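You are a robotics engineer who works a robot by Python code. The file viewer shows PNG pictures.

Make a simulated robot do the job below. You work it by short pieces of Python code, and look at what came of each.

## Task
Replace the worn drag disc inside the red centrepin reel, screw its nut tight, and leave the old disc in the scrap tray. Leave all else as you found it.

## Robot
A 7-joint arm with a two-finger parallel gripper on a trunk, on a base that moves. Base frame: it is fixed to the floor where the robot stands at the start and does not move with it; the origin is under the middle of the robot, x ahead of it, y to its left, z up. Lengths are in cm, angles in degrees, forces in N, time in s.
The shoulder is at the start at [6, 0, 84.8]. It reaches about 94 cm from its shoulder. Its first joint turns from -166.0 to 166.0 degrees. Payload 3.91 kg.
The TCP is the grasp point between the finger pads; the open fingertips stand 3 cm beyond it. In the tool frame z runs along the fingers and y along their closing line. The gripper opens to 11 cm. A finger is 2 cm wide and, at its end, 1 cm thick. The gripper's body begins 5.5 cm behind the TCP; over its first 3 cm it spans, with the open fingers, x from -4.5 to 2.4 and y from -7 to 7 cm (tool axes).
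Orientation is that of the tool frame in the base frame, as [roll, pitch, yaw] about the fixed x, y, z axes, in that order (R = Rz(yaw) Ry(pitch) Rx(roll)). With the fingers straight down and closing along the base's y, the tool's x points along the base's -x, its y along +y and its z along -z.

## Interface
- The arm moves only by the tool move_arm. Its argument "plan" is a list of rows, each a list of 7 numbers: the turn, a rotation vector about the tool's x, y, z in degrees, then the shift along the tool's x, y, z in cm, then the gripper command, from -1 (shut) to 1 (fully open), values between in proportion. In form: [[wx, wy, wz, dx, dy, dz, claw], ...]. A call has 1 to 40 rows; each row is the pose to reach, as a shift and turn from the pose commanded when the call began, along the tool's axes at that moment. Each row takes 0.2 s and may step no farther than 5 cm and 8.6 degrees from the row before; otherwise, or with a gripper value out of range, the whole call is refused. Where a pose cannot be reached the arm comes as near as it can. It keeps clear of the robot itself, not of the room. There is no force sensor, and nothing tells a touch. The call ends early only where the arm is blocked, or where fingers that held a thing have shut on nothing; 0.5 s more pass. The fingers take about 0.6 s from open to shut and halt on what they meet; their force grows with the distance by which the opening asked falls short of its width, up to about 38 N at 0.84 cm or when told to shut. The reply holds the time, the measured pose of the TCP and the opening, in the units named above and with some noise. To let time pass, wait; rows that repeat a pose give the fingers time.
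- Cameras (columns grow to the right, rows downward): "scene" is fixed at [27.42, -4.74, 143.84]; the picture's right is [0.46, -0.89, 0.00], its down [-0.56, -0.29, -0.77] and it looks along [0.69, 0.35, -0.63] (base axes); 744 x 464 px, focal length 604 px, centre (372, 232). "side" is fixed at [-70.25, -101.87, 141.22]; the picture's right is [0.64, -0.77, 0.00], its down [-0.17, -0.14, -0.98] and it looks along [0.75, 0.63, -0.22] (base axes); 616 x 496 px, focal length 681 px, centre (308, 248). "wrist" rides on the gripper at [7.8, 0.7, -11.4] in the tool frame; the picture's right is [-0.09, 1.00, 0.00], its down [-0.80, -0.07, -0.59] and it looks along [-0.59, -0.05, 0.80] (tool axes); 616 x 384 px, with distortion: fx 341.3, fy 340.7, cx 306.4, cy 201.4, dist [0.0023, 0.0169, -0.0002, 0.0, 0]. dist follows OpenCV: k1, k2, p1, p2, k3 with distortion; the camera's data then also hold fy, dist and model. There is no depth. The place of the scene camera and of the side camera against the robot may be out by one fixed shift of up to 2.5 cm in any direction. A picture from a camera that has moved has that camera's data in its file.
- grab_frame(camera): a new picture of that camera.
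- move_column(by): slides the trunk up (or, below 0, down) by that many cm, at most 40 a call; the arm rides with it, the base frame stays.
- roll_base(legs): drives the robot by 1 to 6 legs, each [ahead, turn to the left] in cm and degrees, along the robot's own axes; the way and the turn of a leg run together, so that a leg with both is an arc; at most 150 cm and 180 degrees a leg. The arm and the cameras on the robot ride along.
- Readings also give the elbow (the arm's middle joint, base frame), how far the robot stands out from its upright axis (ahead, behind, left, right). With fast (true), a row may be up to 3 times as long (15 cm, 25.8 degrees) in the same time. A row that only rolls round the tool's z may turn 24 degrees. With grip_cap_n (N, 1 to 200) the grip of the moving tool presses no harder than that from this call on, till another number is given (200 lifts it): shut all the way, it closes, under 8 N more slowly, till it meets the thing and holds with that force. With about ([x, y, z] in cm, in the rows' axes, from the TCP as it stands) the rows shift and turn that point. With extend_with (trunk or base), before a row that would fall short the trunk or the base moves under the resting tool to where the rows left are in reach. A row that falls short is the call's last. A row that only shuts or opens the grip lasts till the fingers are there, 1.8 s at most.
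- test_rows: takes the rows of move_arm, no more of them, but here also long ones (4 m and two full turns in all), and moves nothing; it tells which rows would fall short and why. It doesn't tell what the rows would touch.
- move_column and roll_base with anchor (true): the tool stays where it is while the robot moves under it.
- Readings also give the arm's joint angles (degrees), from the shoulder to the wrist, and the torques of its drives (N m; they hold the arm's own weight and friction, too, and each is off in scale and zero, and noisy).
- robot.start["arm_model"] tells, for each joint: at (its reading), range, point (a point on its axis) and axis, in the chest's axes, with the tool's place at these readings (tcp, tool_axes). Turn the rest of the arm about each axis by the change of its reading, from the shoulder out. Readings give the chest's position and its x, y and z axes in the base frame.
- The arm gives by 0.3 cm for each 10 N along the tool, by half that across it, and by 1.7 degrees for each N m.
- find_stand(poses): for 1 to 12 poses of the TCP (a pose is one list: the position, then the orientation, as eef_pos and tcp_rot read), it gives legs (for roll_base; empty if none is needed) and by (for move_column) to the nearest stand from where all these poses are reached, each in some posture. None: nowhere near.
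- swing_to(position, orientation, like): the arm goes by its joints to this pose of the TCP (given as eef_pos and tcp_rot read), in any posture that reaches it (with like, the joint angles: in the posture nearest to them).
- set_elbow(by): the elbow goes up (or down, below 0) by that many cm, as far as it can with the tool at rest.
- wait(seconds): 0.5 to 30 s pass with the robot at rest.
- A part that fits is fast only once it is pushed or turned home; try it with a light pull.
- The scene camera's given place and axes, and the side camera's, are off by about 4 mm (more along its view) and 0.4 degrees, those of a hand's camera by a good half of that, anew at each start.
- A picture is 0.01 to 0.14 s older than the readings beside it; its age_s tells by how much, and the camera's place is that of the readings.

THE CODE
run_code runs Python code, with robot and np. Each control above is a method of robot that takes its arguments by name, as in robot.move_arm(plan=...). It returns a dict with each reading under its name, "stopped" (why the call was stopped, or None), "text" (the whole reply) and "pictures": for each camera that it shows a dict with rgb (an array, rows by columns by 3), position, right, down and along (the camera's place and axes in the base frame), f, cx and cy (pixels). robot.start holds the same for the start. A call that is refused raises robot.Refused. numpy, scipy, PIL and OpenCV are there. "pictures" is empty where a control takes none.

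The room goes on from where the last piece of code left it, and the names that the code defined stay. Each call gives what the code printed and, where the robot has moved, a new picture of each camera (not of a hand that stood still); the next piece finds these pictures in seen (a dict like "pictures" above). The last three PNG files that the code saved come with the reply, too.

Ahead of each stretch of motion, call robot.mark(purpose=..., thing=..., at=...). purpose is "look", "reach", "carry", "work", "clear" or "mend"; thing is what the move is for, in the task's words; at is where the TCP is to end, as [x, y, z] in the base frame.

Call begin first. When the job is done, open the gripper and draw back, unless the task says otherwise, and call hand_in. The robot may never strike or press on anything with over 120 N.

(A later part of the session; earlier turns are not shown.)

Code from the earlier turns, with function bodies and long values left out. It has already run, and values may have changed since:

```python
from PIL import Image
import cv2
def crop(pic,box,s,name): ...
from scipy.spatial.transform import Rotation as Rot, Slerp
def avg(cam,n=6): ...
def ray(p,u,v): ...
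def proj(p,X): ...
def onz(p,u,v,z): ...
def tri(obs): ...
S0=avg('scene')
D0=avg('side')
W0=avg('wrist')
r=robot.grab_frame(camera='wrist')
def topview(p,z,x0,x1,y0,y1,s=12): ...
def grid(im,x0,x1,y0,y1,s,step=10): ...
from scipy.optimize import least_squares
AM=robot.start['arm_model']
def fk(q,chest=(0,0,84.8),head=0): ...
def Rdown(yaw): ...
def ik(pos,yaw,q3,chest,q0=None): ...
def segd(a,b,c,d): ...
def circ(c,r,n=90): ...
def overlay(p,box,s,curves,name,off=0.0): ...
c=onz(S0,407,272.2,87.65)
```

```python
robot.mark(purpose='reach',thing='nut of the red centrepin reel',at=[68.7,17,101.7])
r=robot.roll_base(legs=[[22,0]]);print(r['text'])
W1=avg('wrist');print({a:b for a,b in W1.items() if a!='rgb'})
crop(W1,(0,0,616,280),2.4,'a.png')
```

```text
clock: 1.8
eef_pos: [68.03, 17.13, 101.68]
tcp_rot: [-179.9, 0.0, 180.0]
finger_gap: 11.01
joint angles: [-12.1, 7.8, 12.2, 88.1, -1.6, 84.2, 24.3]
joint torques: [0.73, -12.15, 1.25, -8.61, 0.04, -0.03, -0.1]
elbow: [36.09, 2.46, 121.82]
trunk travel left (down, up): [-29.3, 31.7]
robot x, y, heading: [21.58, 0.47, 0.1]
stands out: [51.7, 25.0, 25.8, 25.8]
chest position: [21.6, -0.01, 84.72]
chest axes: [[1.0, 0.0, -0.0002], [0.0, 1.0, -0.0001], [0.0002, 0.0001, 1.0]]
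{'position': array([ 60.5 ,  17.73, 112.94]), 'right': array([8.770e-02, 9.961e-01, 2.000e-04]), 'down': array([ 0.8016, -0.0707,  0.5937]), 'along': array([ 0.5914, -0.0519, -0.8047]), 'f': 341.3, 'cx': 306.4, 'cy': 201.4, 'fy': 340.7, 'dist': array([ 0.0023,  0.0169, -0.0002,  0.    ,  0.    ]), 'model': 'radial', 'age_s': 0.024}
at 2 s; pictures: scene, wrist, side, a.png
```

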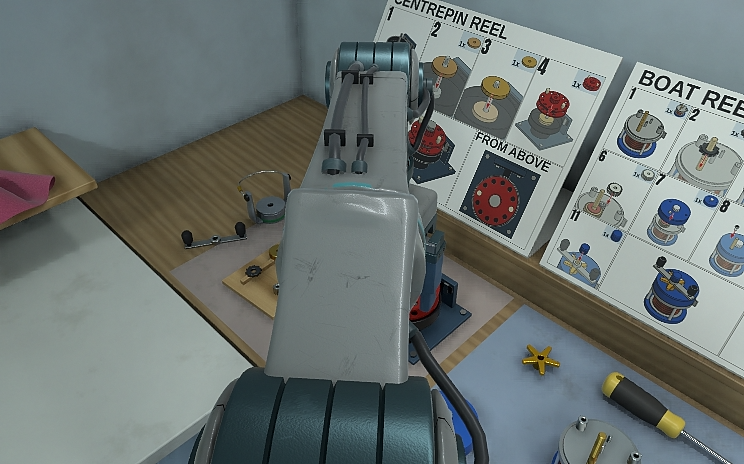

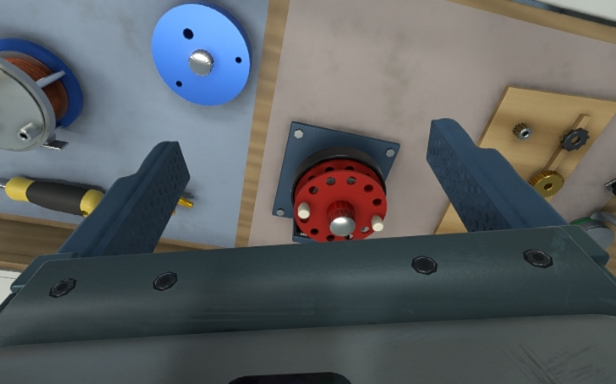

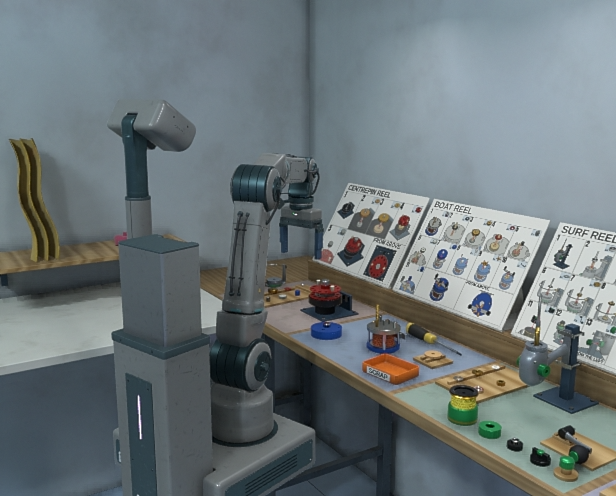

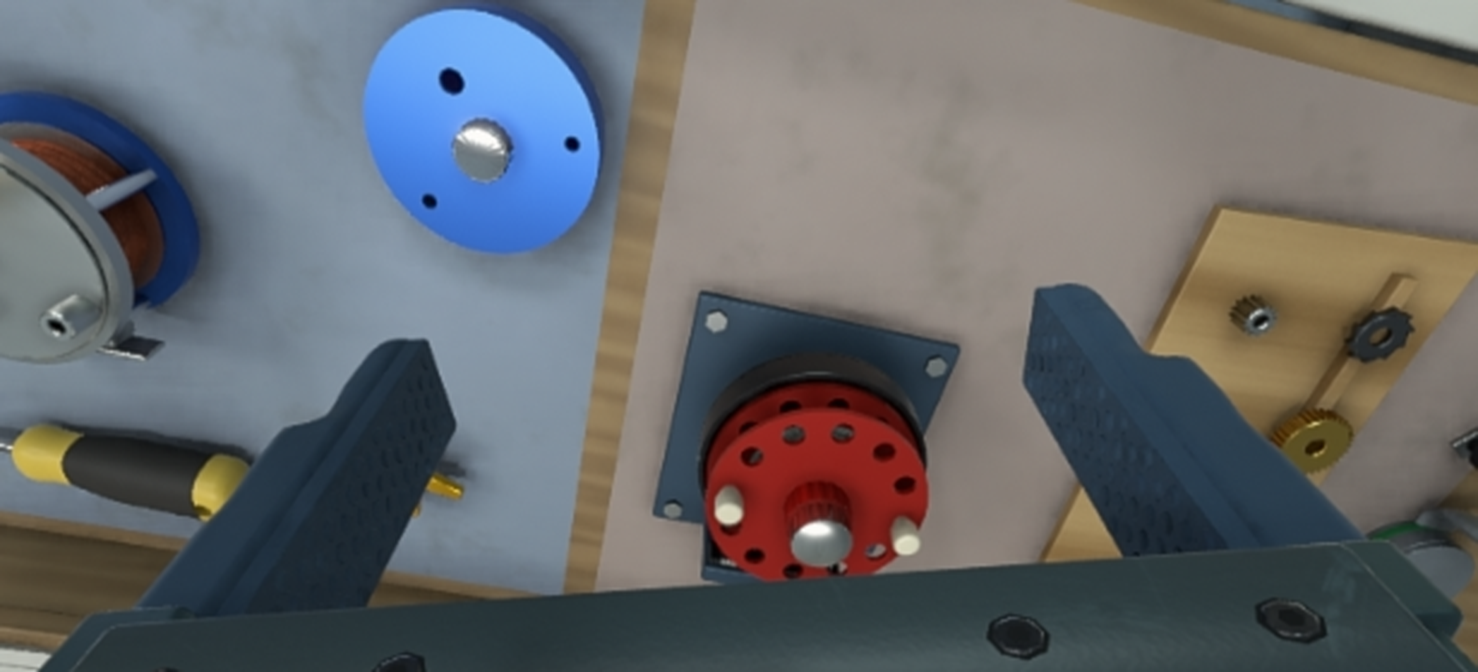

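```python
for i in range(5):
    r=robot.grab_frame(camera='wrist');p=r['pictures']['wrist'];print(p['position'],p['right'],p['along'],r.keys())
print('blue hole',tri([(W0,239.3,223.8),(W1,188,33.6)]),tri([(W0,273.2,236.4),(W1,238.4,60)]))
print('blue hole S',tri([(S0,441,436.3),(W1,188,33.6)]))
print('nut',tri([(S0,407,272.2),(W1,342,225.5)]),tri([(D0,325.4,280.7),(W1,342,225.5)]))
crop(W1,(265,110,415,250),8,'a.png')
crop(W1,(130,125,210,215),12,'b.png')
crop(W1,(410,105,490,195),12,'c.png')
```

```text
[ 60.5   17.73 112.94] [8.770e-02 9.961e-01 2.000e-04] [ 0.5914 -0.0519 -0.8047] dict_keys(['stopped', 'text', 'taken', 'pictures'])
[ 60.5   17.73 112.94] [8.770e-02 9.961e-01 2.000e-04] [ 0.5914 -0.0519 -0.8047] dict_keys(['stopped', 'text', 'taken', 'pictures'])
[ 60.5   17.73 112.94] [8.770e-02 9.961e-01 2.000e-04] [ 0.5914 -0.0519 -0.8047] dict_keys(['stopped', 'text', 'taken', 'pictures'])
[ 60.5   17.73 112.94] [8.770e-02 9.961e-01 2.000e-04] [ 0.5914 -0.0519 -0.8047] dict_keys(['stopped', 'text', 'taken', 'pictures'])
[ 60.5   17.73 112.94] [8.770e-02 9.961e-01 2.000e-04] [ 0.5914 -0.0519 -0.8047] dict_keys(['stopped', 'text', 'taken', 'pictures'])
blue hole (array([65.48,  6.98, 80.36]), [0.0, 0.0]) (array([68.01, 10.87, 80.3 ]), [0.01, 0.01])
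blue hole S (array([65.92,  6.51, 80.15]), [0.54, 0.54])
nut (array([84.61, 19.36, 85.4 ]), [0.3, 0.3]) (array([82.72, 19.24, 87.31]), [0.12, 0.12])
at 2 s; pictures: a.png, b.png, c.png
```

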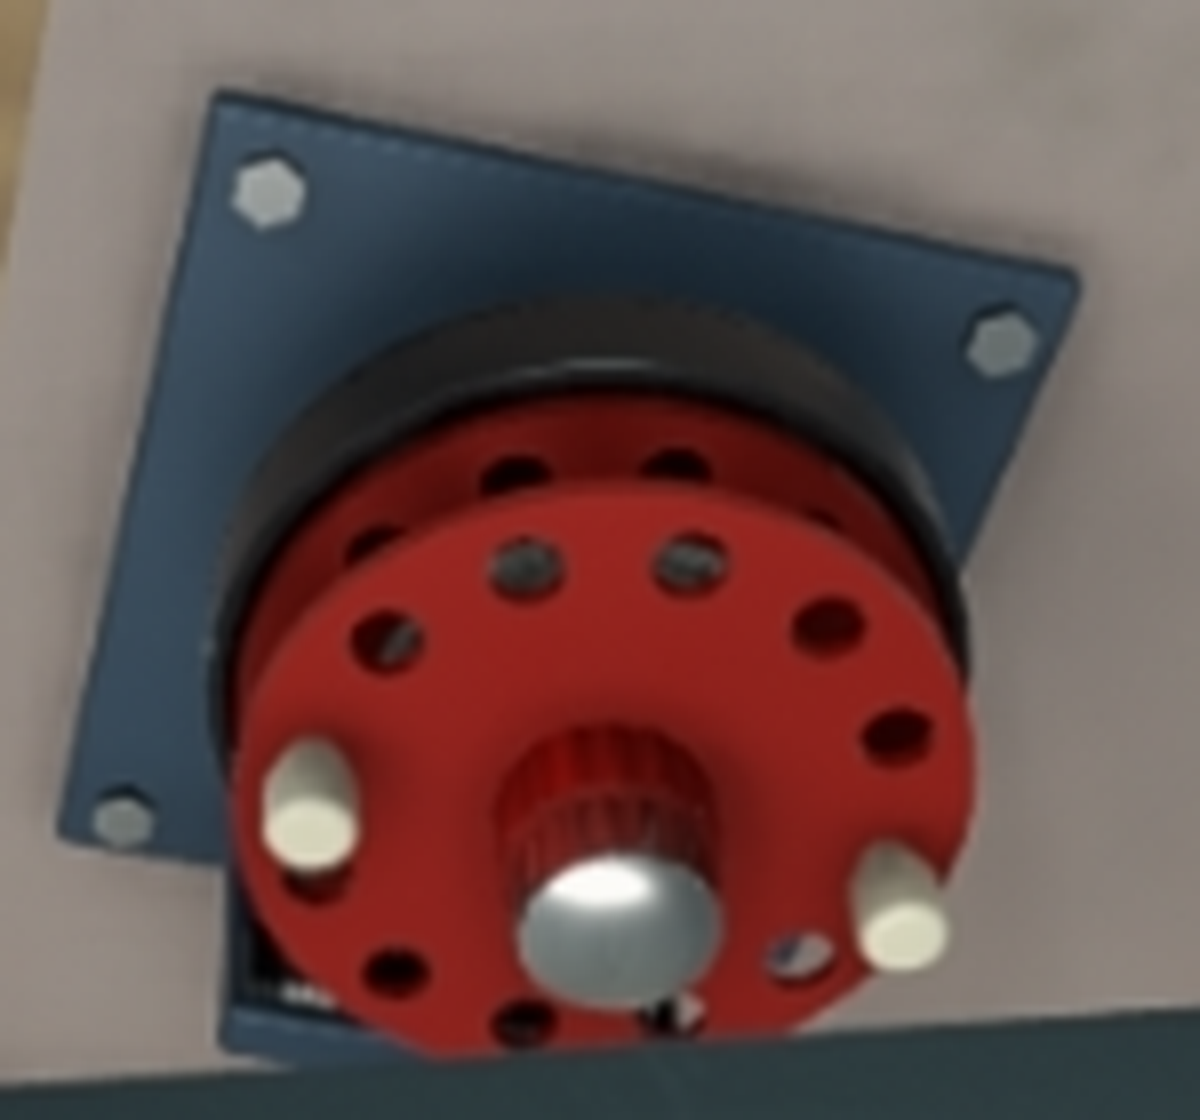

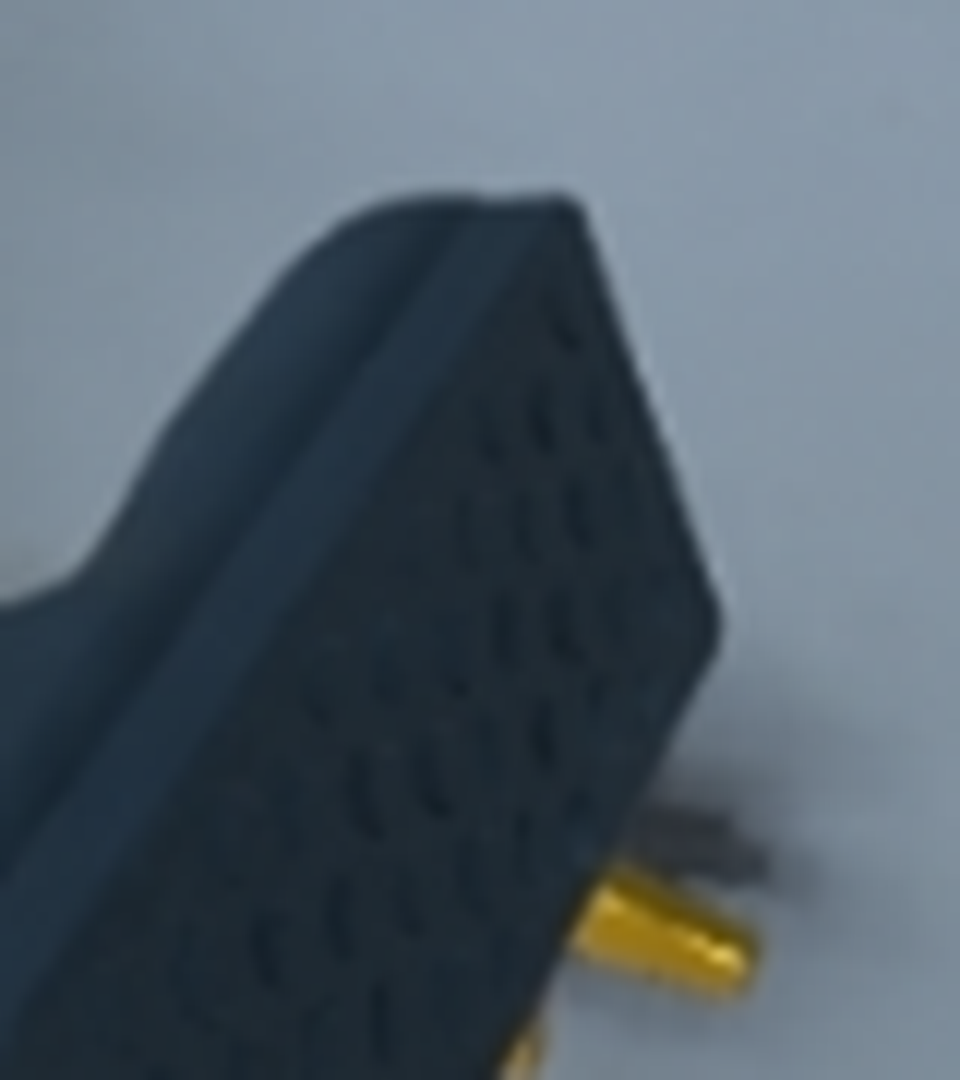

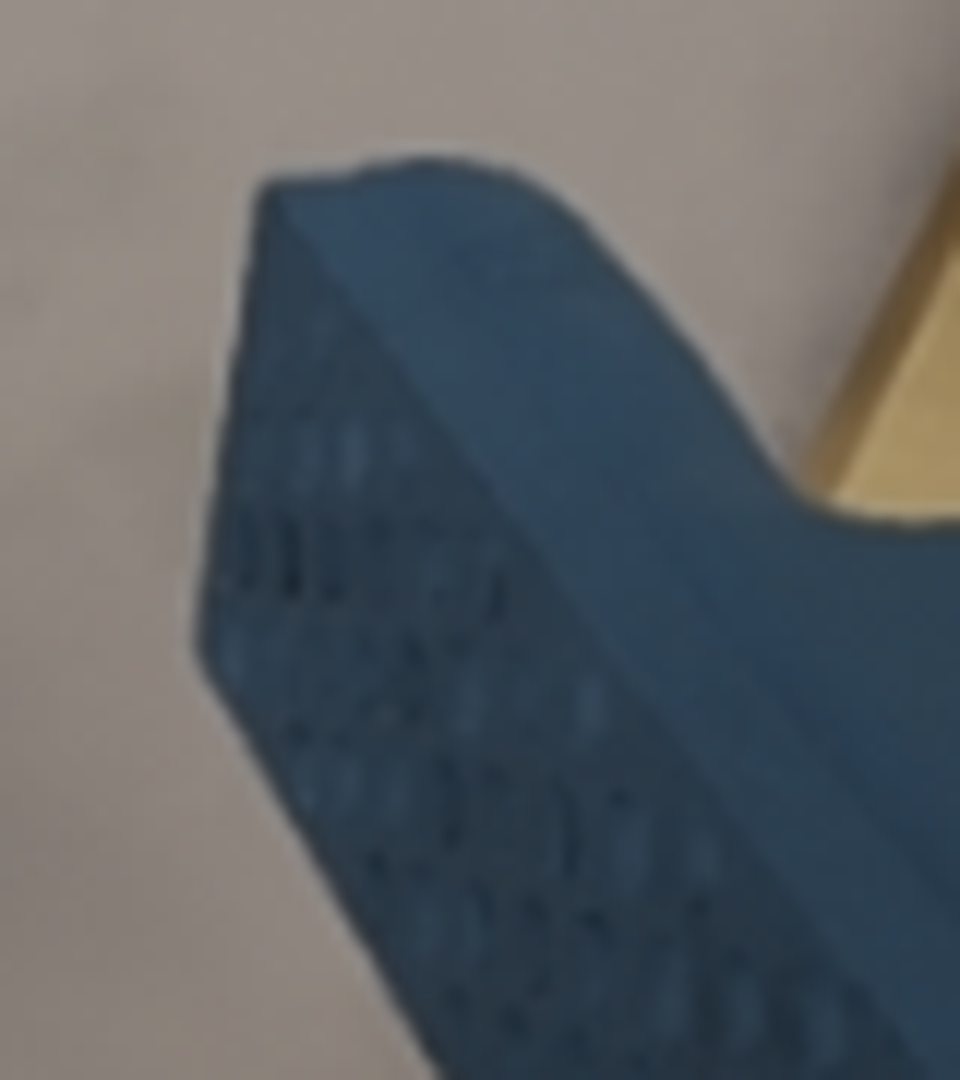

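```python
a=np.radians(5.06);b=np.arccos(0.8047)
rt=np.array([-np.sin(a),np.cos(a),0]);al=np.array([-np.sin(b)*np.cos(a),-np.sin(b)*np.sin(a),np.cos(b)]);dn=np.cross(al,rt)
RCT=np.stack([rt,dn,al],1);PCT=np.array([7.8,0.69,-11.3])
def camR(p):
    R=np.stack([p['right'],p['down'],p['along']],1);U,_,V=np.linalg.svd(R);return U@V
def toolpose(p):
    R=camR(p)@RCT.T;return np.array(p['position'])-R@PCT,R
for w in (W0,W1):
    t,R=toolpose(w);print(t.round(2),Rot.from_matrix(R).as_euler('xyz',degrees=True).round(2))
WT=dict(W1,position=PCT,right=rt,down=dn,along=al)
tips=np.array([[1,-5.5,3],[-1,-5.5,3],[1,5.5,3],[-1,5.5,3]])
obs=np.array([[178.2,141.2],[190.6,177.5],[431.5,120],[426.1,159.2]])
print(proj(WT,tips).round(1))
for u,v in obs: print(onz(WT,u,v,3).round(2))
# bolts
B_S=[(413.3,353.8),(360.8,314.3),(463,312)]
B_W=[(265+268/8,110+195/8),(265+1000/8,110+347/8),(265+122/8,110+822/8)]
for z in (77.5,78,78.5):
    A=np.array([onz(S0,*q,z) for q in B_S]);B=np.array([onz(W1,*q,z) for q in B_W])
    print(z,A.round(2).tolist(),B.round(2).tolist(),np.linalg.norm(A[1:]-A[0],axis=1),np.linalg.norm(B[1:]-B[0],axis=1))
for z in (87.3,87.6,88,88.4):
    print(z,onz(W1,265+620/8,110+930/8,z).round(2),onz(W1,265+310/8,110+832/8,z-.6).round(2),onz(W1,265+904/8,110+937/8,z-.6).round(2))
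```

```text
[ 46.64  17.05 101.62] [1.7995e+02 1.0000e-02 1.7992e+02]
[ 68.3   17.05 101.64] [ 179.99    0.   -179.97]
[[186.5 145.5]
 [198.4 181.5]
 [427.  125.9]
 [421.9 164.6]]
[ 1.25 -5.81  3.  ]
[-0.74 -5.82  3.  ]
[1.27 5.67 3.  ]
[-0.72  5.67  3.  ]
77.5 [[78.17, 14.93, 77.5], [81.38, 24.91, 77.5], [88.76, 11.57, 77.5]] [[77.1, 15.38, 77.5], [80.45, 25.79, 77.5], [88.1, 11.83, 77.5]] [10.48720037 11.11455494] [10.92909797 11.5584306 ]
78 [[77.78, 14.78, 78.0], [80.97, 24.69, 78.0], [88.3, 11.45, 78.0]] [[76.87, 15.42, 78.0], [80.16, 25.67, 78.0], [87.71, 11.92, 78.0]] [10.40815906 11.0307853 ] [10.7749064  11.39536019]
78.5 [[77.4, 14.63, 78.5], [80.56, 24.46, 78.5], [87.84, 11.33, 78.5]] [[76.64, 15.45, 78.5], [79.88, 25.56, 78.5], [87.33, 12.0, 78.5]] [10.32911776 10.94701567] [10.62071484 11.23228978]
87.3 [82.7  19.36 87.3 ] [81.3  15.64 86.7 ] [83.65 22.97 86.7 ]
87.6 [82.44 19.34 87.6 ] [81.06 15.67 87.  ] [83.38 22.91 87.  ]
88 [82.09 19.31 88.  ] [80.74 15.7  87.4 ] [83.03 22.83 87.4 ]
88.4 [81.75 19.29 88.4 ] [80.42 15.73 87.8 ] [82.68 22.75 87.8 ]
at 2 s; pictures: none, as the robot has not moved
```

```python
cmd=dict(p=np.array([68.3,17.05,101.64]),yaw=180.,gap=11.)
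LOG=[]
def rows_of(poses):
    R0=Rdown(cmd['yaw']);rows=[]
    for p,yaw,g in poses:
        rows.append([0,0,float(-(yaw-cmd['yaw']))]+[float(x) for x in R0.T@(np.array(p)-cmd['p'])]+[float(np.clip(g/5.5-1,-1,1))])
    return rows
def run(poses,pic=True,**kw):
    r=robot.move_arm(plan=rows_of(poses),**kw)
    cmd.update(p=np.array(poses[-1][0],float),yaw=float(poses[-1][1]),gap=float(poses[-1][2]))
    w=avg('wrist',5) if pic else r['pictures'].get('wrist')
    print('stopped',r['stopped'],'| t',r['clock'],'eef',r['eef_pos'],r['tcp_rot'],'gap',r['finger_gap'],'\n  q',r['joint angles'],'tau',r['joint torques'])
    if w is not None:
        t,R=toolpose(w)
        print('  cmd',cmd['p'].round(2),round(cmd['yaw'],1),'cam-tcp err',(t-cmd['p']).round(2),'rot err',np.degrees(Rot.from_matrix(R@Rdown(cmd['yaw']).T).as_rotvec()).round(2))
    LOG.append((dict(cmd),{k:v for k,v in r.items() if k!='pictures'},w))
    if r['stopped']: print(r['text']); raise RuntimeError('stopped')
    return w
def path(pts,yaw=None,gap=None,v=3.6,w=8.2,nmin=3,rnd=2.0,yspan=(0,1),gspan=(0,1)):
    # smooth path through pts (corners rounded), eased in and out; v cm and w deg per row at most
    P=[cmd['p']]+[np.array(p,float) for p in pts];Q=[P[0]]
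    for i in range(1,len(P)-1):
        a,b,c=P[i-1:i+2];la,lc=np.linalg.norm(a-b),np.linalg.norm(c-b);d=min(rnd,la/2,lc/2)
        A=b+(a-b)/la*d;C=b+(c-b)/lc*d
        Q+=[(1-t)**2*A+2*t*(1-t)*b+t*t*C for t in np.linspace(0,1,12)]
    Q.append(P[-1]);Q=np.array(Q);s=np.r_[0,np.cumsum(np.linalg.norm(np.diff(Q,axis=0),axis=1))]
    yaw=cmd['yaw'] if yaw is None else yaw;gap=cmd['gap'] if gap is None else gap
    for n in range(nmin,200):
        t=(np.arange(n)+.5)/n;k=min(.5,2.5/n);sp=np.minimum(1,np.minimum(t,1-t)/k);u=np.r_[0,np.cumsum(sp)]/sp.sum()
        ys=cmd['yaw']+(yaw-cmd['yaw'])*np.clip((u-yspan[0])/(yspan[1]-yspan[0]),0,1)
        if np.diff(u).max()*s[-1]<=v and np.abs(np.diff(ys)).max()<=w: break
    gs=cmd['gap']+(gap-cmd['gap'])*np.clip((u-gspan[0])/(gspan[1]-gspan[0]),0,1)
    return [(np.array([np.interp(x*s[-1],s,Q[:,j]) for j in range(3)]),y,g) for x,y,g in zip(u[1:],ys[1:],gs[1:])]
robot.mark(purpose='reach',thing='nut of the red centrepin reel',at=[82.4,19.3,89.7])
try:
    W2=run(path([[78.5,18.7,98]],yaw=112,gap=6.5,w=16))
except robot.Refused as e:
    print('refused',e);W2=run(path([[78.5,18.7,98]],yaw=112,gap=6.5))
crop(W2,(0,0,616,280),2.4,'a.png')
```

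```text
refused row 2 steps farther than a row can; nothing moved
stopped None | t 4.3 eef [78.21, 18.7, 98.18] [-179.8, -0.2, 111.9] gap 6.58 
  q [-18.5, 24.1, 2.5, 71.1, -0.8, 85.0, 88.9] tau [0.78, -18.3, 0.92, -8.95, 0.05, 0.0, -0.12]
  cmd [78.5 18.7 98. ] 112.0 cam-tcp err [-0.14 -0.11 -0.03] rot err [ 0.12  0.15 -0.08]
at 4 s; pictures: scene, wrist, side, a.png
```

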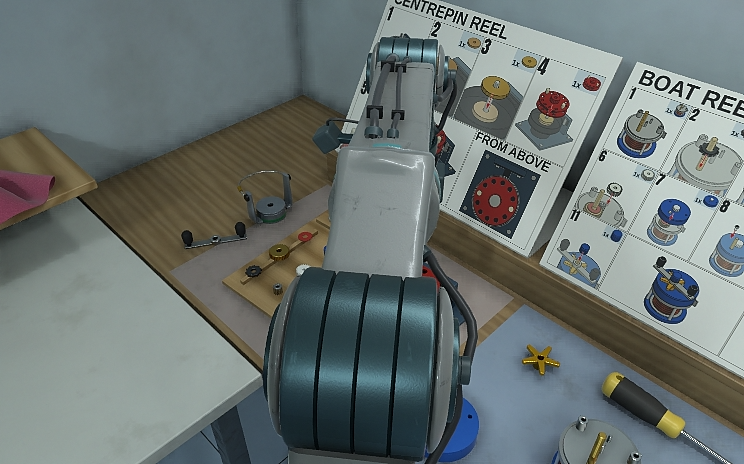

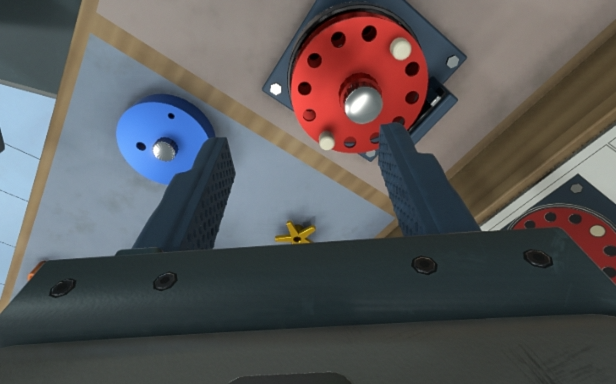

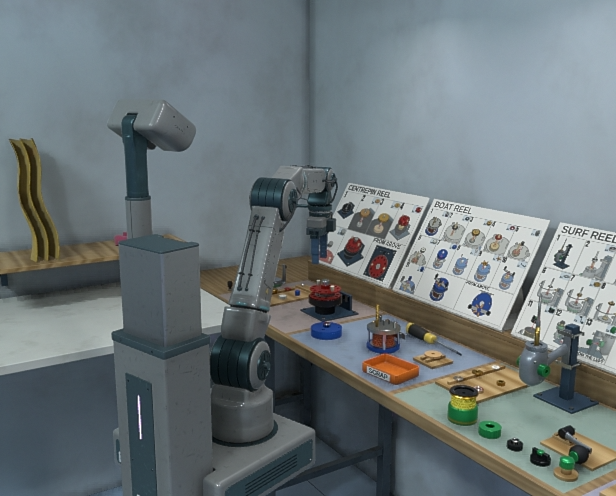

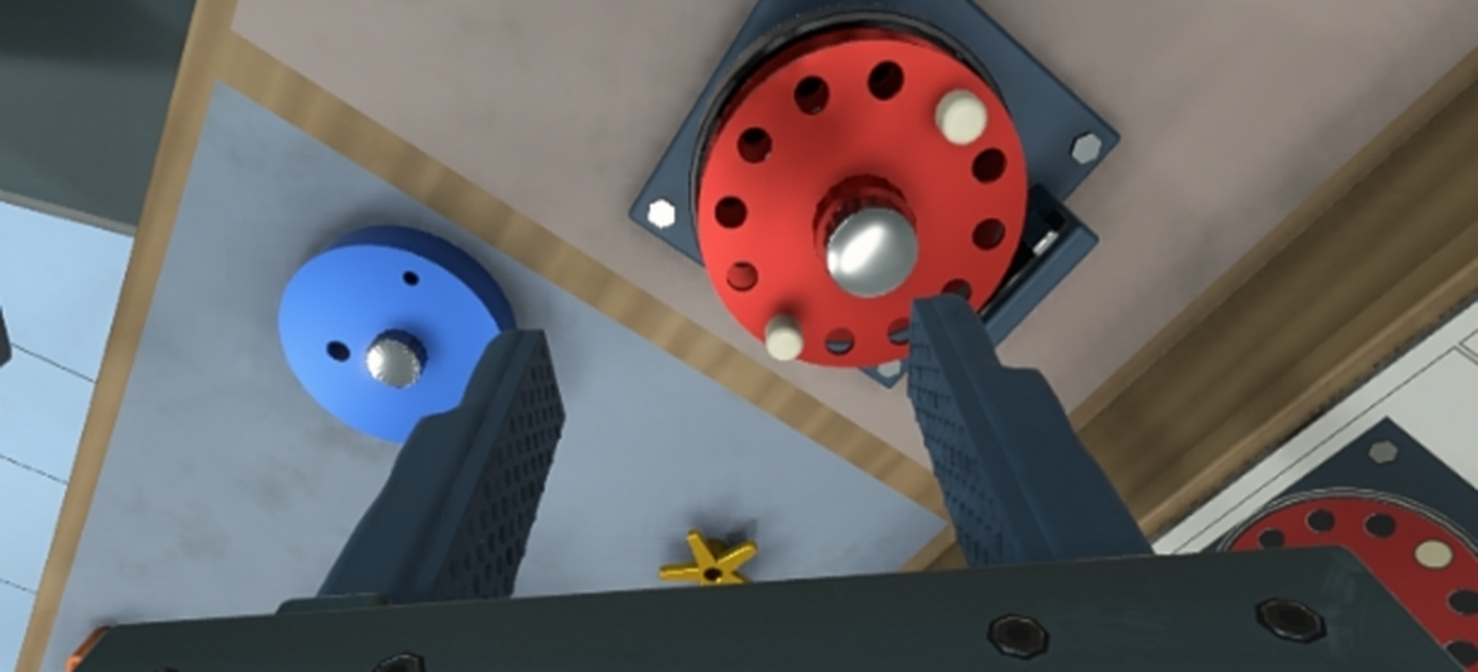

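```python
n,e=tri([(W1,265+620/8,110+930/8),(W2,872/2.4,252/2.4)]);print('nut',n,e)
print('knob',tri([(W1,265+310/8,110+832/8),(W2,783/2.4,344/2.4)]),tri([(W1,265+904/8,110+937/8),(W2,964/2.4,121/2.4)]))
assert n[2]<89
W3=run(path([[82.4,19.3,94.0]],yaw=50,gap=3.6))
crop(W3,(180,0,440,220),5,'a.png')
crop(W2,(255,0,475,175),6,'b.png')
```

```text
nut [81.93 19.41 88.06] [0.13, 0.13]
knob (array([80.7 , 15.8 , 87.31]), [0.14, 0.14]) (array([83.06, 22.96, 87.26]), [0.13, 0.13])
stopped None | t 6.8 eef [82.3, 19.45, 94.09] [179.9, -0.1, 50.1] gap 3.63 
  q [-25.1, 31.2, -9.4, 66.7, 4.9, 82.4, 146.3] tau [1.31, -19.27, 0.22, -8.83, 0.11, 0.08, -0.13]
  cmd [82.4 19.3 94. ] 50.0 cam-tcp err [-0.09 -0.08  0.08] rot err [-0.13 -0.09  0.16]
at 7 s; pictures: scene, wrist, side, a.png, b.png
```

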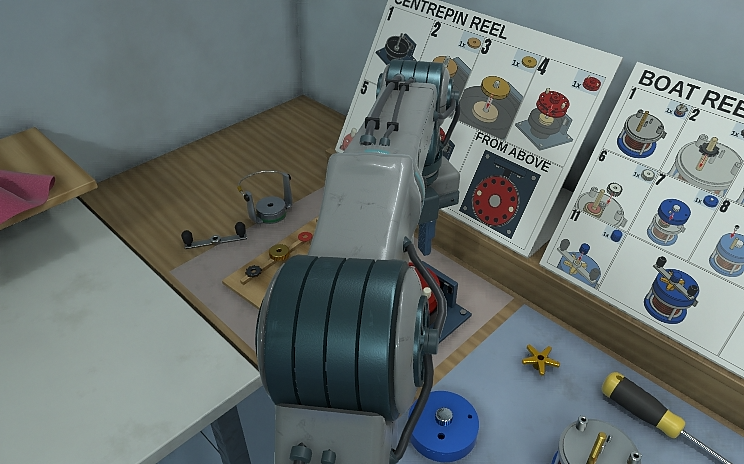

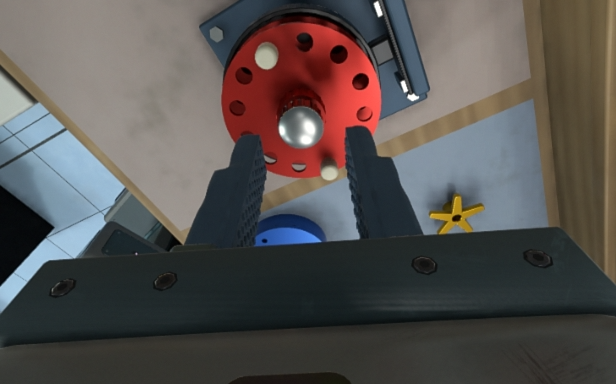

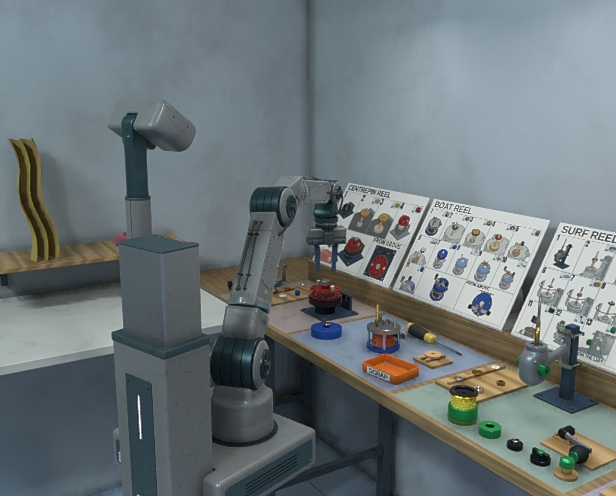

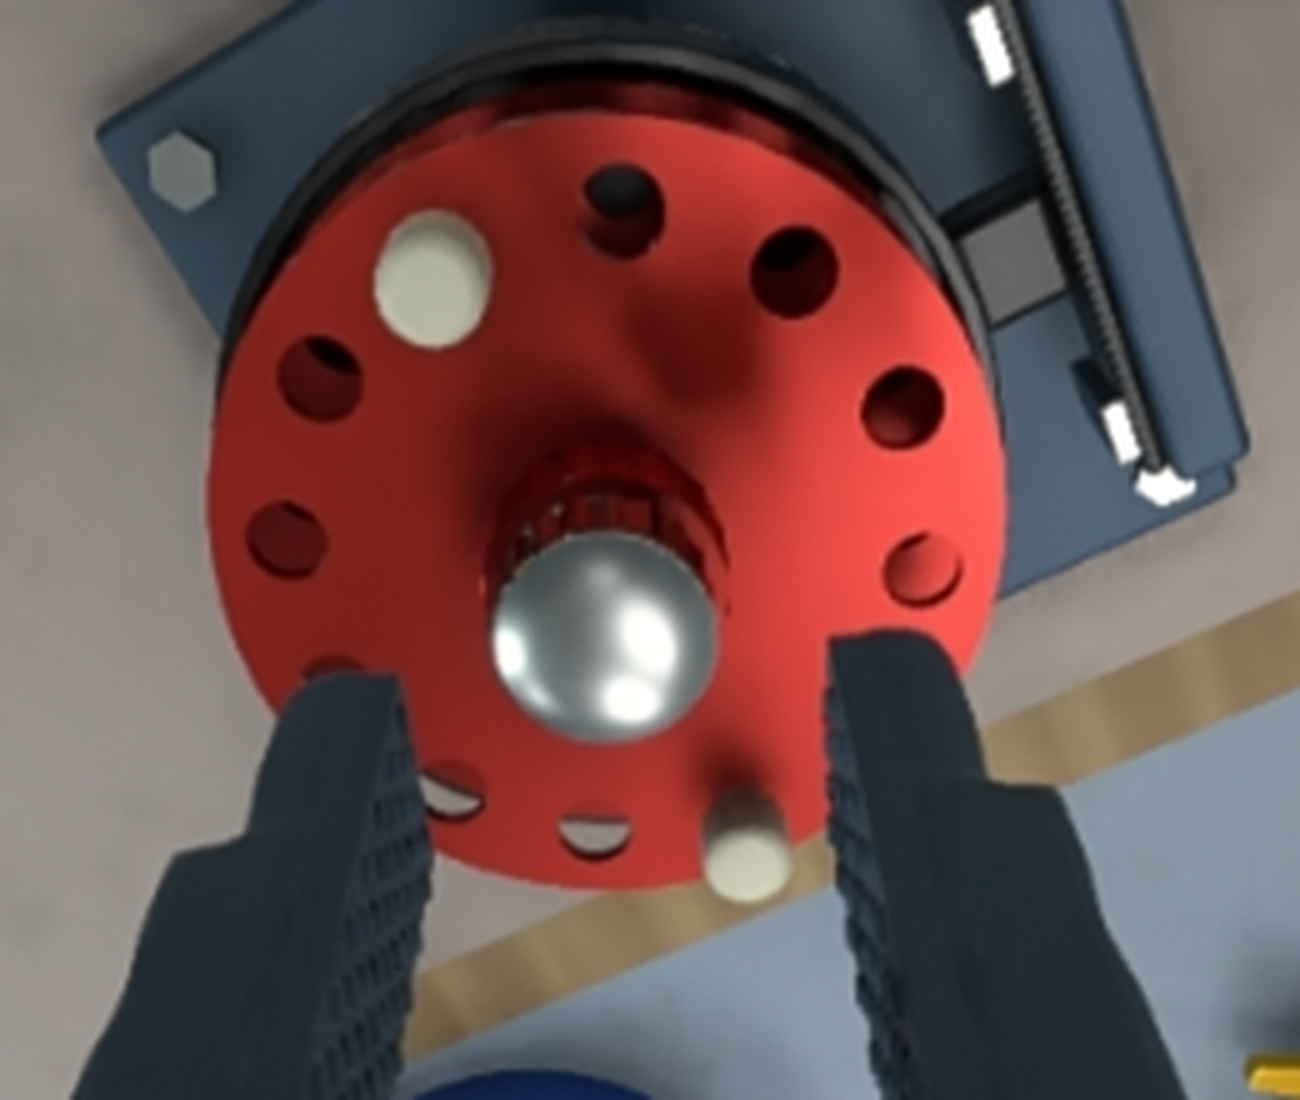

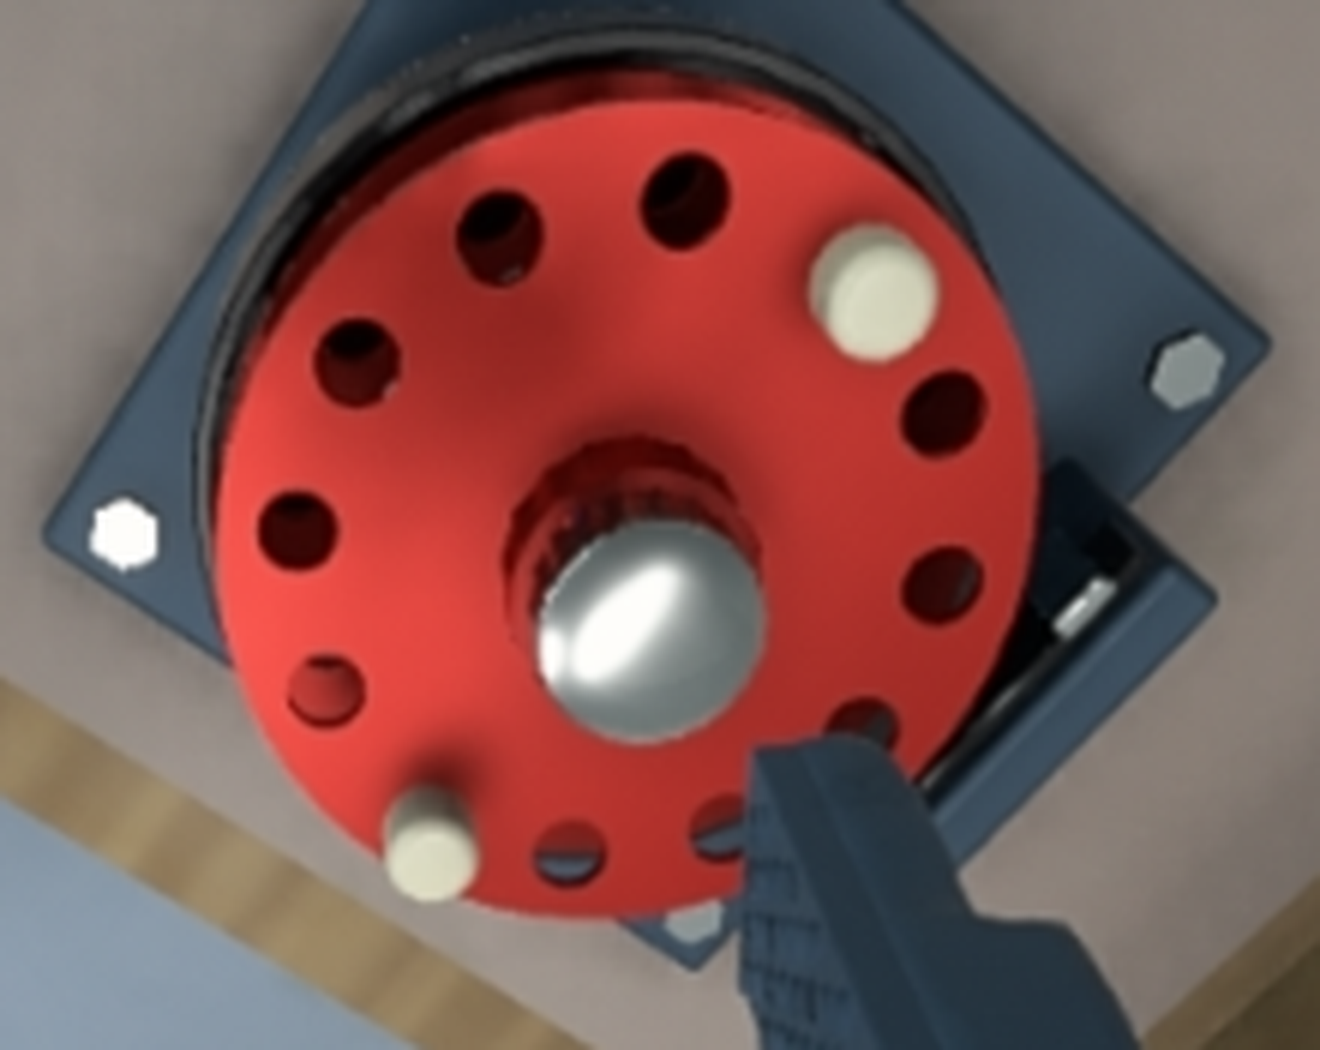

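```python
from scipy.ndimage import map_coordinates, gaussian_filter
def C_(o,s,d): return {k:(o[0]+u/s,o[1]+v/s) for k,(u,v) in d.items()}
OB=[(W0,dict(b1=(239.3,223.8),b2=(273.2,236.4))),
(W1,{**C_((265,110),8,dict(kA=(310,832),kB=(904,937),nut=(620,930),h1=(387,641),h2=(525,569),h3=(690,565),h4=(828,627),h5=(898,736),h6=(799,957),h8=(525,1022),h9=(396,973),B1=(268,195),B2=(1000,347),B3=(122,822))),'b1':(188,33.6),'b2':(238.4,60)}),
(W2,{**C_((255,0),6,dict(kA=(430,857),kB=(877,303),nut=(651,631),h1=(325,691),h2=(297,531),h3=(357,362),h4=(499,237),h5=(685,200),h6=(943,413),h7=(942,585),h10=(569,854),B1=(124,534),B4=(1187,372))),'b1':(338/2.4,351/2.4),'b2':(410.5/2.4,278/2.4)}),
(W3,C_((180,0),5,dict(kB=(432,290),kA=(747,868),nut=(604,636),h5=(320,378),h4=(287,540),h1=(594,832),h6=(623,210),h7=(794,272),h8=(902,407),h9=(923,570),B4=(182,173))))]
MC=np.zeros(6)
def cor(p,m=None):
    m=MC if m is None else m
    t,R=toolpose(p);Rc=R@Rot.from_rotvec(np.radians(m[3:6])).as_matrix()@RCT
    return dict(p,position=t+R@(PCT+m[:3]),right=Rc[:,0],down=Rc[:,1],along=Rc[:,2])
names=[k for k in sorted({k for _,d in OB for k in d}) if sum(k in d for _,d in OB)>1]
X0=np.array([tri([(p,*d[k]) for p,d in OB if k in d])[0] for k in names])
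def res(x):
    X=dict(zip(names,x[6:].reshape(-1,3)));o=[x[:3]/.25,x[3:6]/.25]
    for p,d in OB:
        q=cor(p,x[:6])
        o+=[(proj(q,X[k])-d[k])/.3 for k in d if k in X]
    return np.concatenate(o)
s=least_squares(res,np.r_[np.zeros(6),X0.ravel()]);MC=s.x[:6].copy()
print(MC.round(3),np.sqrt(np.diag(np.linalg.inv(s.jac.T@s.jac)))[:6].round(3),'rms px',np.sqrt(np.mean(s.fun[6:]**2))*.3)
XF=dict(zip(names,s.x[6:].reshape(-1,3)))
for k in names: print(k,XF[k].round(2))
WTc=cor(WT)
for u,v in list(obs)+[(180+397/5,675/5),(180+829/5,638/5),(255+752/6,748/6)]: print(onz(WTc,u,v,3).round(2))
```

```text
[-1.002  1.698 -0.533  4.217  0.33   0.134] [0.035 0.032 0.249 0.088 0.079 0.068] rms px 1.8746460744212403
B1 [76.29 15.18 81.28]
B4 [84.15 23.83 93.94]
b1 [65.85  6.75 82.66]
b2 [68.27 10.53 82.36]
h1 [79.32 16.46 87.27]
h2 [78.43 18.2  87.29]
h3 [78.53 20.06 87.18]
h4 [79.5  21.57 87.15]
h5 [81.17 22.44 87.04]
h6 [84.68 21.29 86.8 ]
h7 [85.54 19.55 86.56]
h8 [85.54 17.79 87.15]
h9 [84.56 16.23 87.24]
kA [81.   15.45 88.68]
kB [83.13 22.29 88.34]
nut [82.14 18.88 89.33]
[-0.13 -5.72  3.  ]
[-2.25 -5.72  3.  ]
[0.26 6.33 3.  ]
[-1.74  6.32  3.  ]
[-0.02 -1.6   3.  ]
[0.12 2.51 3.  ]
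[0.17 4.08 3.  ]
at 7 s; pictures: none, as the robot has not moved
```

```python
OB[3][1]['B2']=OB[3][1].pop('B4')
def bundle():
    global MC,XF,names
    names=[k for k in sorted({k for _,d in OB for k in d}) if sum(k in d for _,d in OB)>1]
    X0=np.array([tri([(p,*d[k]) for p,d in OB if k in d])[0] for k in names])
    s=least_squares(res,np.r_[np.zeros(6),X0.ravel()]);MC=s.x[:6].copy()
    print(MC.round(3),np.sqrt(np.diag(np.linalg.inv(s.jac.T@s.jac)))[:6].round(3),'rms px',np.sqrt(np.mean(s.fun[6:]**2))*.3)
    XF=dict(zip(names,s.x[6:].reshape(-1,3)))
bundle()
for k in names: print(k,XF[k].round(2))
WTc=cor(WT)
for u,v in list(obs)+[(180+397/5,675/5),(180+829/5,638/5),(255+752/6,748/6)]: print(onz(WTc,u,v,3).round(2))
```

```text
[-0.655 -0.197 -0.124 -0.657  0.698  0.259] [0.035 0.042 0.249 0.097 0.08  0.07 ] rms px 0.3115658495942924
B1 [76.53 15.64 79.1 ]
B2 [79.84 25.5  79.06]
b1 [65.67  7.11 80.11]
b2 [68.19 11.   80.13]
h1 [79.18 16.77 86.11]
h2 [78.3  18.5  86.17]
h3 [78.41 20.42 86.2 ]
h4 [79.49 22.02 86.11]
h5 [81.2  22.89 86.1 ]
h6 [84.76 21.71 86.  ]
h7 [85.62 19.98 86.05]
h8 [85.51 18.08 86.03]
h9 [84.46 16.45 86.06]
kA [80.76 15.71 87.63]
kB [83.1  22.75 87.59]
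nut [81.95 19.25 88.45]
[ 0.81 -5.86  3.  ]
[-1.16 -5.87  3.  ]
[0.72 5.64 3.  ]
[-1.27  5.62  3.  ]
[ 0.75 -2.1   3.  ]
[0.73 1.83 3.  ]
[0.72 3.38 3.  ]
at 7 s; pictures: none, as the robot has not moved
```

```python
def edges(p,c,r,n=48,rad=2.0,angs=None,thr=6,sig=.6):
    # p: corrected picture. returns edge points (continuous px) near the projected horizontal circle
    a=np.radians(angs) if angs is not None else np.linspace(0,2*np.pi,n,endpoint=False)
    f=lambda a:proj(p,np.c_[c[0]+r*np.cos(a),c[1]+r*np.sin(a),np.full(len(a),c[2])])
    uv=f(a);t=f(a+.01)-f(a-.01);t/=np.linalg.norm(t,axis=1)[:,None];nn=np.c_[t[:,1],-t[:,0]]
    im=gaussian_filter(p['rgb'].astype(float),(sig,sig,0));ds=np.arange(-rad-.5,rad+.51,.1);out=[]
    Q=uv[:,None]+ds[None,:,None]*nn[:,None]-.5
    V=np.stack([map_coordinates(im[...,k],[Q[...,1],Q[...,0]],order=3,mode='nearest') for k in range(3)],-1)
    G=np.linalg.norm(np.gradient(V,.1,axis=1),axis=2)
    for i in range(len(a)):
        j=G[i].argmax()
        if 3<j<len(ds)-4 and G[i,j]>thr and 1<uv[i,1]<p['rgb'].shape[0]-1 and 1<uv[i,0]<p['rgb'].shape[1]-1: out.append(uv[i]+ds[j]*nn[i])
    return np.array(out)
def back(p,uv,z):
    uv=np.array(uv,float).reshape(-1,2)
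    if 'dist' in p:
        K=np.array([[p['f'],0,p['cx']],[0,p['fy'],p['cy']],[0,0,1]]);xy=cv2.undistortPoints(uv[:,None],K,np.array(p['dist']))[:,0]
    else: xy=(uv-[p['cx'],p['cy']])/p['f']
    d=xy[:,:1]*p['right']+xy[:,1:]*p['down']+p['along'];return p['position']+d*((z-p['position'][2])/d[:,2:])
def fitc(p,c,r,rad=2.0,it=2,**k):
    c=np.array(c,float)
    for i in range(it):
        E=edges(p,c,r,rad=rad if i==0 else min(rad,1.2),**k);B=back(p,E,c[2])
        s=least_squares(lambda x:np.linalg.norm(B[:,:2]-x[:2],axis=1)-x[2],[c[0],c[1],r],loss='cauchy',f_scale=.015)
        c[:2]=s.x[:2];r=s.x[2]
    return c,r,np.median(np.abs(s.fun)),E
for (p,d) in OB[1:]:
    q=cor(p);d['rim']=proj(q,[81.96,19.25,86.1])
    for k in list(d):
        rr={'h':.47,'n':1.2,'r':4.6}.get(k[0])
        if rr is None: continue
        z=88.45 if k=='nut' else 86.1
        c,r_,e,E=fitc(q,back(q,d[k],z)[0],rr,n=120 if k=='rim' else 40)
        new=proj(q,c);print(k,c.round(2),round(r_,3),round(e,3),(new-d[k]).round(2));d[k]=new
    print()
bundle()
for k in names: print(k,XF[k].round(2))
```

```text
nut [82.05 19.27 88.45] 1.194 0.012 [0.12 0.66]
h1 [79.23 16.82 86.1 ] 0.446 0.01 [0.07 0.29]
h2 [78.38 18.51 86.1 ] 0.455 0.014 [0.21 0.28]
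h3 [78.5  20.43 86.1 ] 0.46 0.009 [0.16 0.15]
h4 [79.53 22.04 86.1 ] 0.427 0.007 [0.04 0.1 ]
h5 [81.25 22.91 86.1 ] 0.437 0.009 [0.   0.34]
h6 [84.6 21.7 86.1] 0.381 0.029 [-0.25 -0.3 ]
h8 [85.46 18.12 86.1 ] 0.43 0.01 [-0.12  0.37]
h9 [84.41 16.51 86.1 ] 0.417 0.009 [0.01 0.18]
rim [81.89 19.27 86.1 ] 4.628 0.021 [ 0.16 -0.59]

nut [81.97 19.19 88.45] 1.196 0.008 [0.12 0.67]
h1 [79.18 16.76 86.1 ] 0.466 0.004 [0.24 0.23]
h2 [78.31 18.48 86.1 ] 0.453 0.005 [0.1  0.13]
h3 [78.42 20.39 86.1 ] 0.459 0.006 [0.   0.31]
h4 [79.49 21.99 86.1 ] 0.458 0.006 [0.21 0.34]
h5 [81.21 22.87 86.1 ] 0.457 0.005 [0.08 0.33]
h6 [84.75 21.7  86.1 ] 0.456 0.006 [0.11 0.3 ]
h7 [85.61 19.98 86.1 ] 0.46 0.006 [0.16 0.15]
h10 [82.71 15.6  86.1 ] 0.467 0.002 [0.2  0.16]
rim [81.95 19.26 86.1 ] 4.631 0.016 [ 0.   -0.22]

nut [81.94 19.2  88.45] 1.202 0.008 [0.58 1.02]
h5 [81.19 22.89 86.1 ] 0.467 0.005 [0.03 0.42]
h4 [79.48 22.01 86.1 ] 0.469 0.006 [-0.05  0.27]
h1 [79.31 16.84 86.1 ] 0.448 0.004 [ 0.28 -2.1 ]
h6 [84.75 21.72 86.1 ] 0.458 0.008 [-0.16  0.35]
h7 [85.62 19.98 86.1 ] 0.466 0.005 [0.12 0.26]
h8 [85.51 18.05 86.1 ] 0.465 0.005 [0.22 0.46]
h9 [84.47 16.43 86.1 ] 0.474 0.006 [0.01 0.27]
rim [81.99 19.24 86.1 ] 4.641 0.014 [ 0.54 -0.22]

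[-0.626 -0.208 -0.123 -0.695  0.672  0.271] [0.034 0.042 0.249 0.096 0.078 0.069] rms px 0.3301926245805688
B1 [76.53 15.65 79.07]
B2 [79.85 25.51 79.03]
b1 [65.66  7.11 80.09]
b2 [68.18 11.01 80.11]
h1 [79.24 16.78 85.98]
h2 [78.31 18.52 86.19]
h3 [78.41 20.43 86.22]
h4 [79.49 22.02 86.12]
h5 [81.21 22.9  86.13]
h6 [84.76 21.71 85.99]
h7 [85.63 19.99 86.06]
h8 [85.52 18.07 86.06]
h9 [84.47 16.45 86.07]
kA [80.76 15.71 87.61]
kB [83.11 22.76 87.56]
nut [81.96 19.24 88.52]
rim [81.98 19.24 86.  ]
at 7 s; pictures: none, as the robot has not moved
```

```python
OB[3][1]['h1']=(180+594/5+.1,832/5+.3);bundle();print(XF['nut'],XF['rim'])
D3=avg('side',8)
t,R=toolpose(W3)
cur=[circ([81.96,19.24,88.45],1.2,30),circ([81.96,19.24,86.1],4.63,80)]
for sy in (-1,1):
    cur.append(np.array([t+R@[x,sy*y,3] for x in np.linspace(-1,1,9) for y in (1.9,2.8)]))
off=np.array([290+427/12,265+287/12])-proj(D3,[81.96,19.24,86.1]);print(off)
overlay(D3,(300,250,350,305),20,cur,'a.png',off)
overlay(cor(W1),(315,190,370,245),18,[circ([82.0,19.26,88.45],1.2,40),circ([82.0,19.26,87.3],1.2,40),circ([82.0,19.26,87.3],1.4,40),circ([82.0,19.26,86.1],1.4,40)],'b.png')
# finger silhouettes warped on the plane z=3 of the tool, shifted by half the gap
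out=[]
for w,g in ((W1,11.01),(W2,6.58),(W3,3.63)):
    row=[]
    for sy in (-1,1):
        Y,X=np.meshgrid(np.arange(-2,2,.008)+sy*(g/2+1),np.arange(1.2,-1.6,-.008))
        uv=proj(cor(WT),np.c_[X.ravel(),Y.ravel(),np.full(X.size,3.)])-.5
        im=cv2.remap(w['rgb'],uv[:,0].reshape(X.shape).astype('f4'),uv[:,1].reshape(X.shape).astype('f4'),cv2.INTER_CUBIC)
        im[:,::125]=(0,255,0);row.append(im)
    out.append(np.hstack(row))
Image.fromarray(np.vstack(out)).save('c.png')
```

```text
[-0.63  -0.21  -0.118 -0.678  0.657  0.249] [0.034 0.042 0.249 0.096 0.078 0.069] rms px 0.30903025067324036
[81.95752265 19.23677802 88.53101872] [81.9693609  19.24249822 86.01796247]
[2.13547182 3.53215518]
at 7 s; pictures: a.png, b.png, c.png
```

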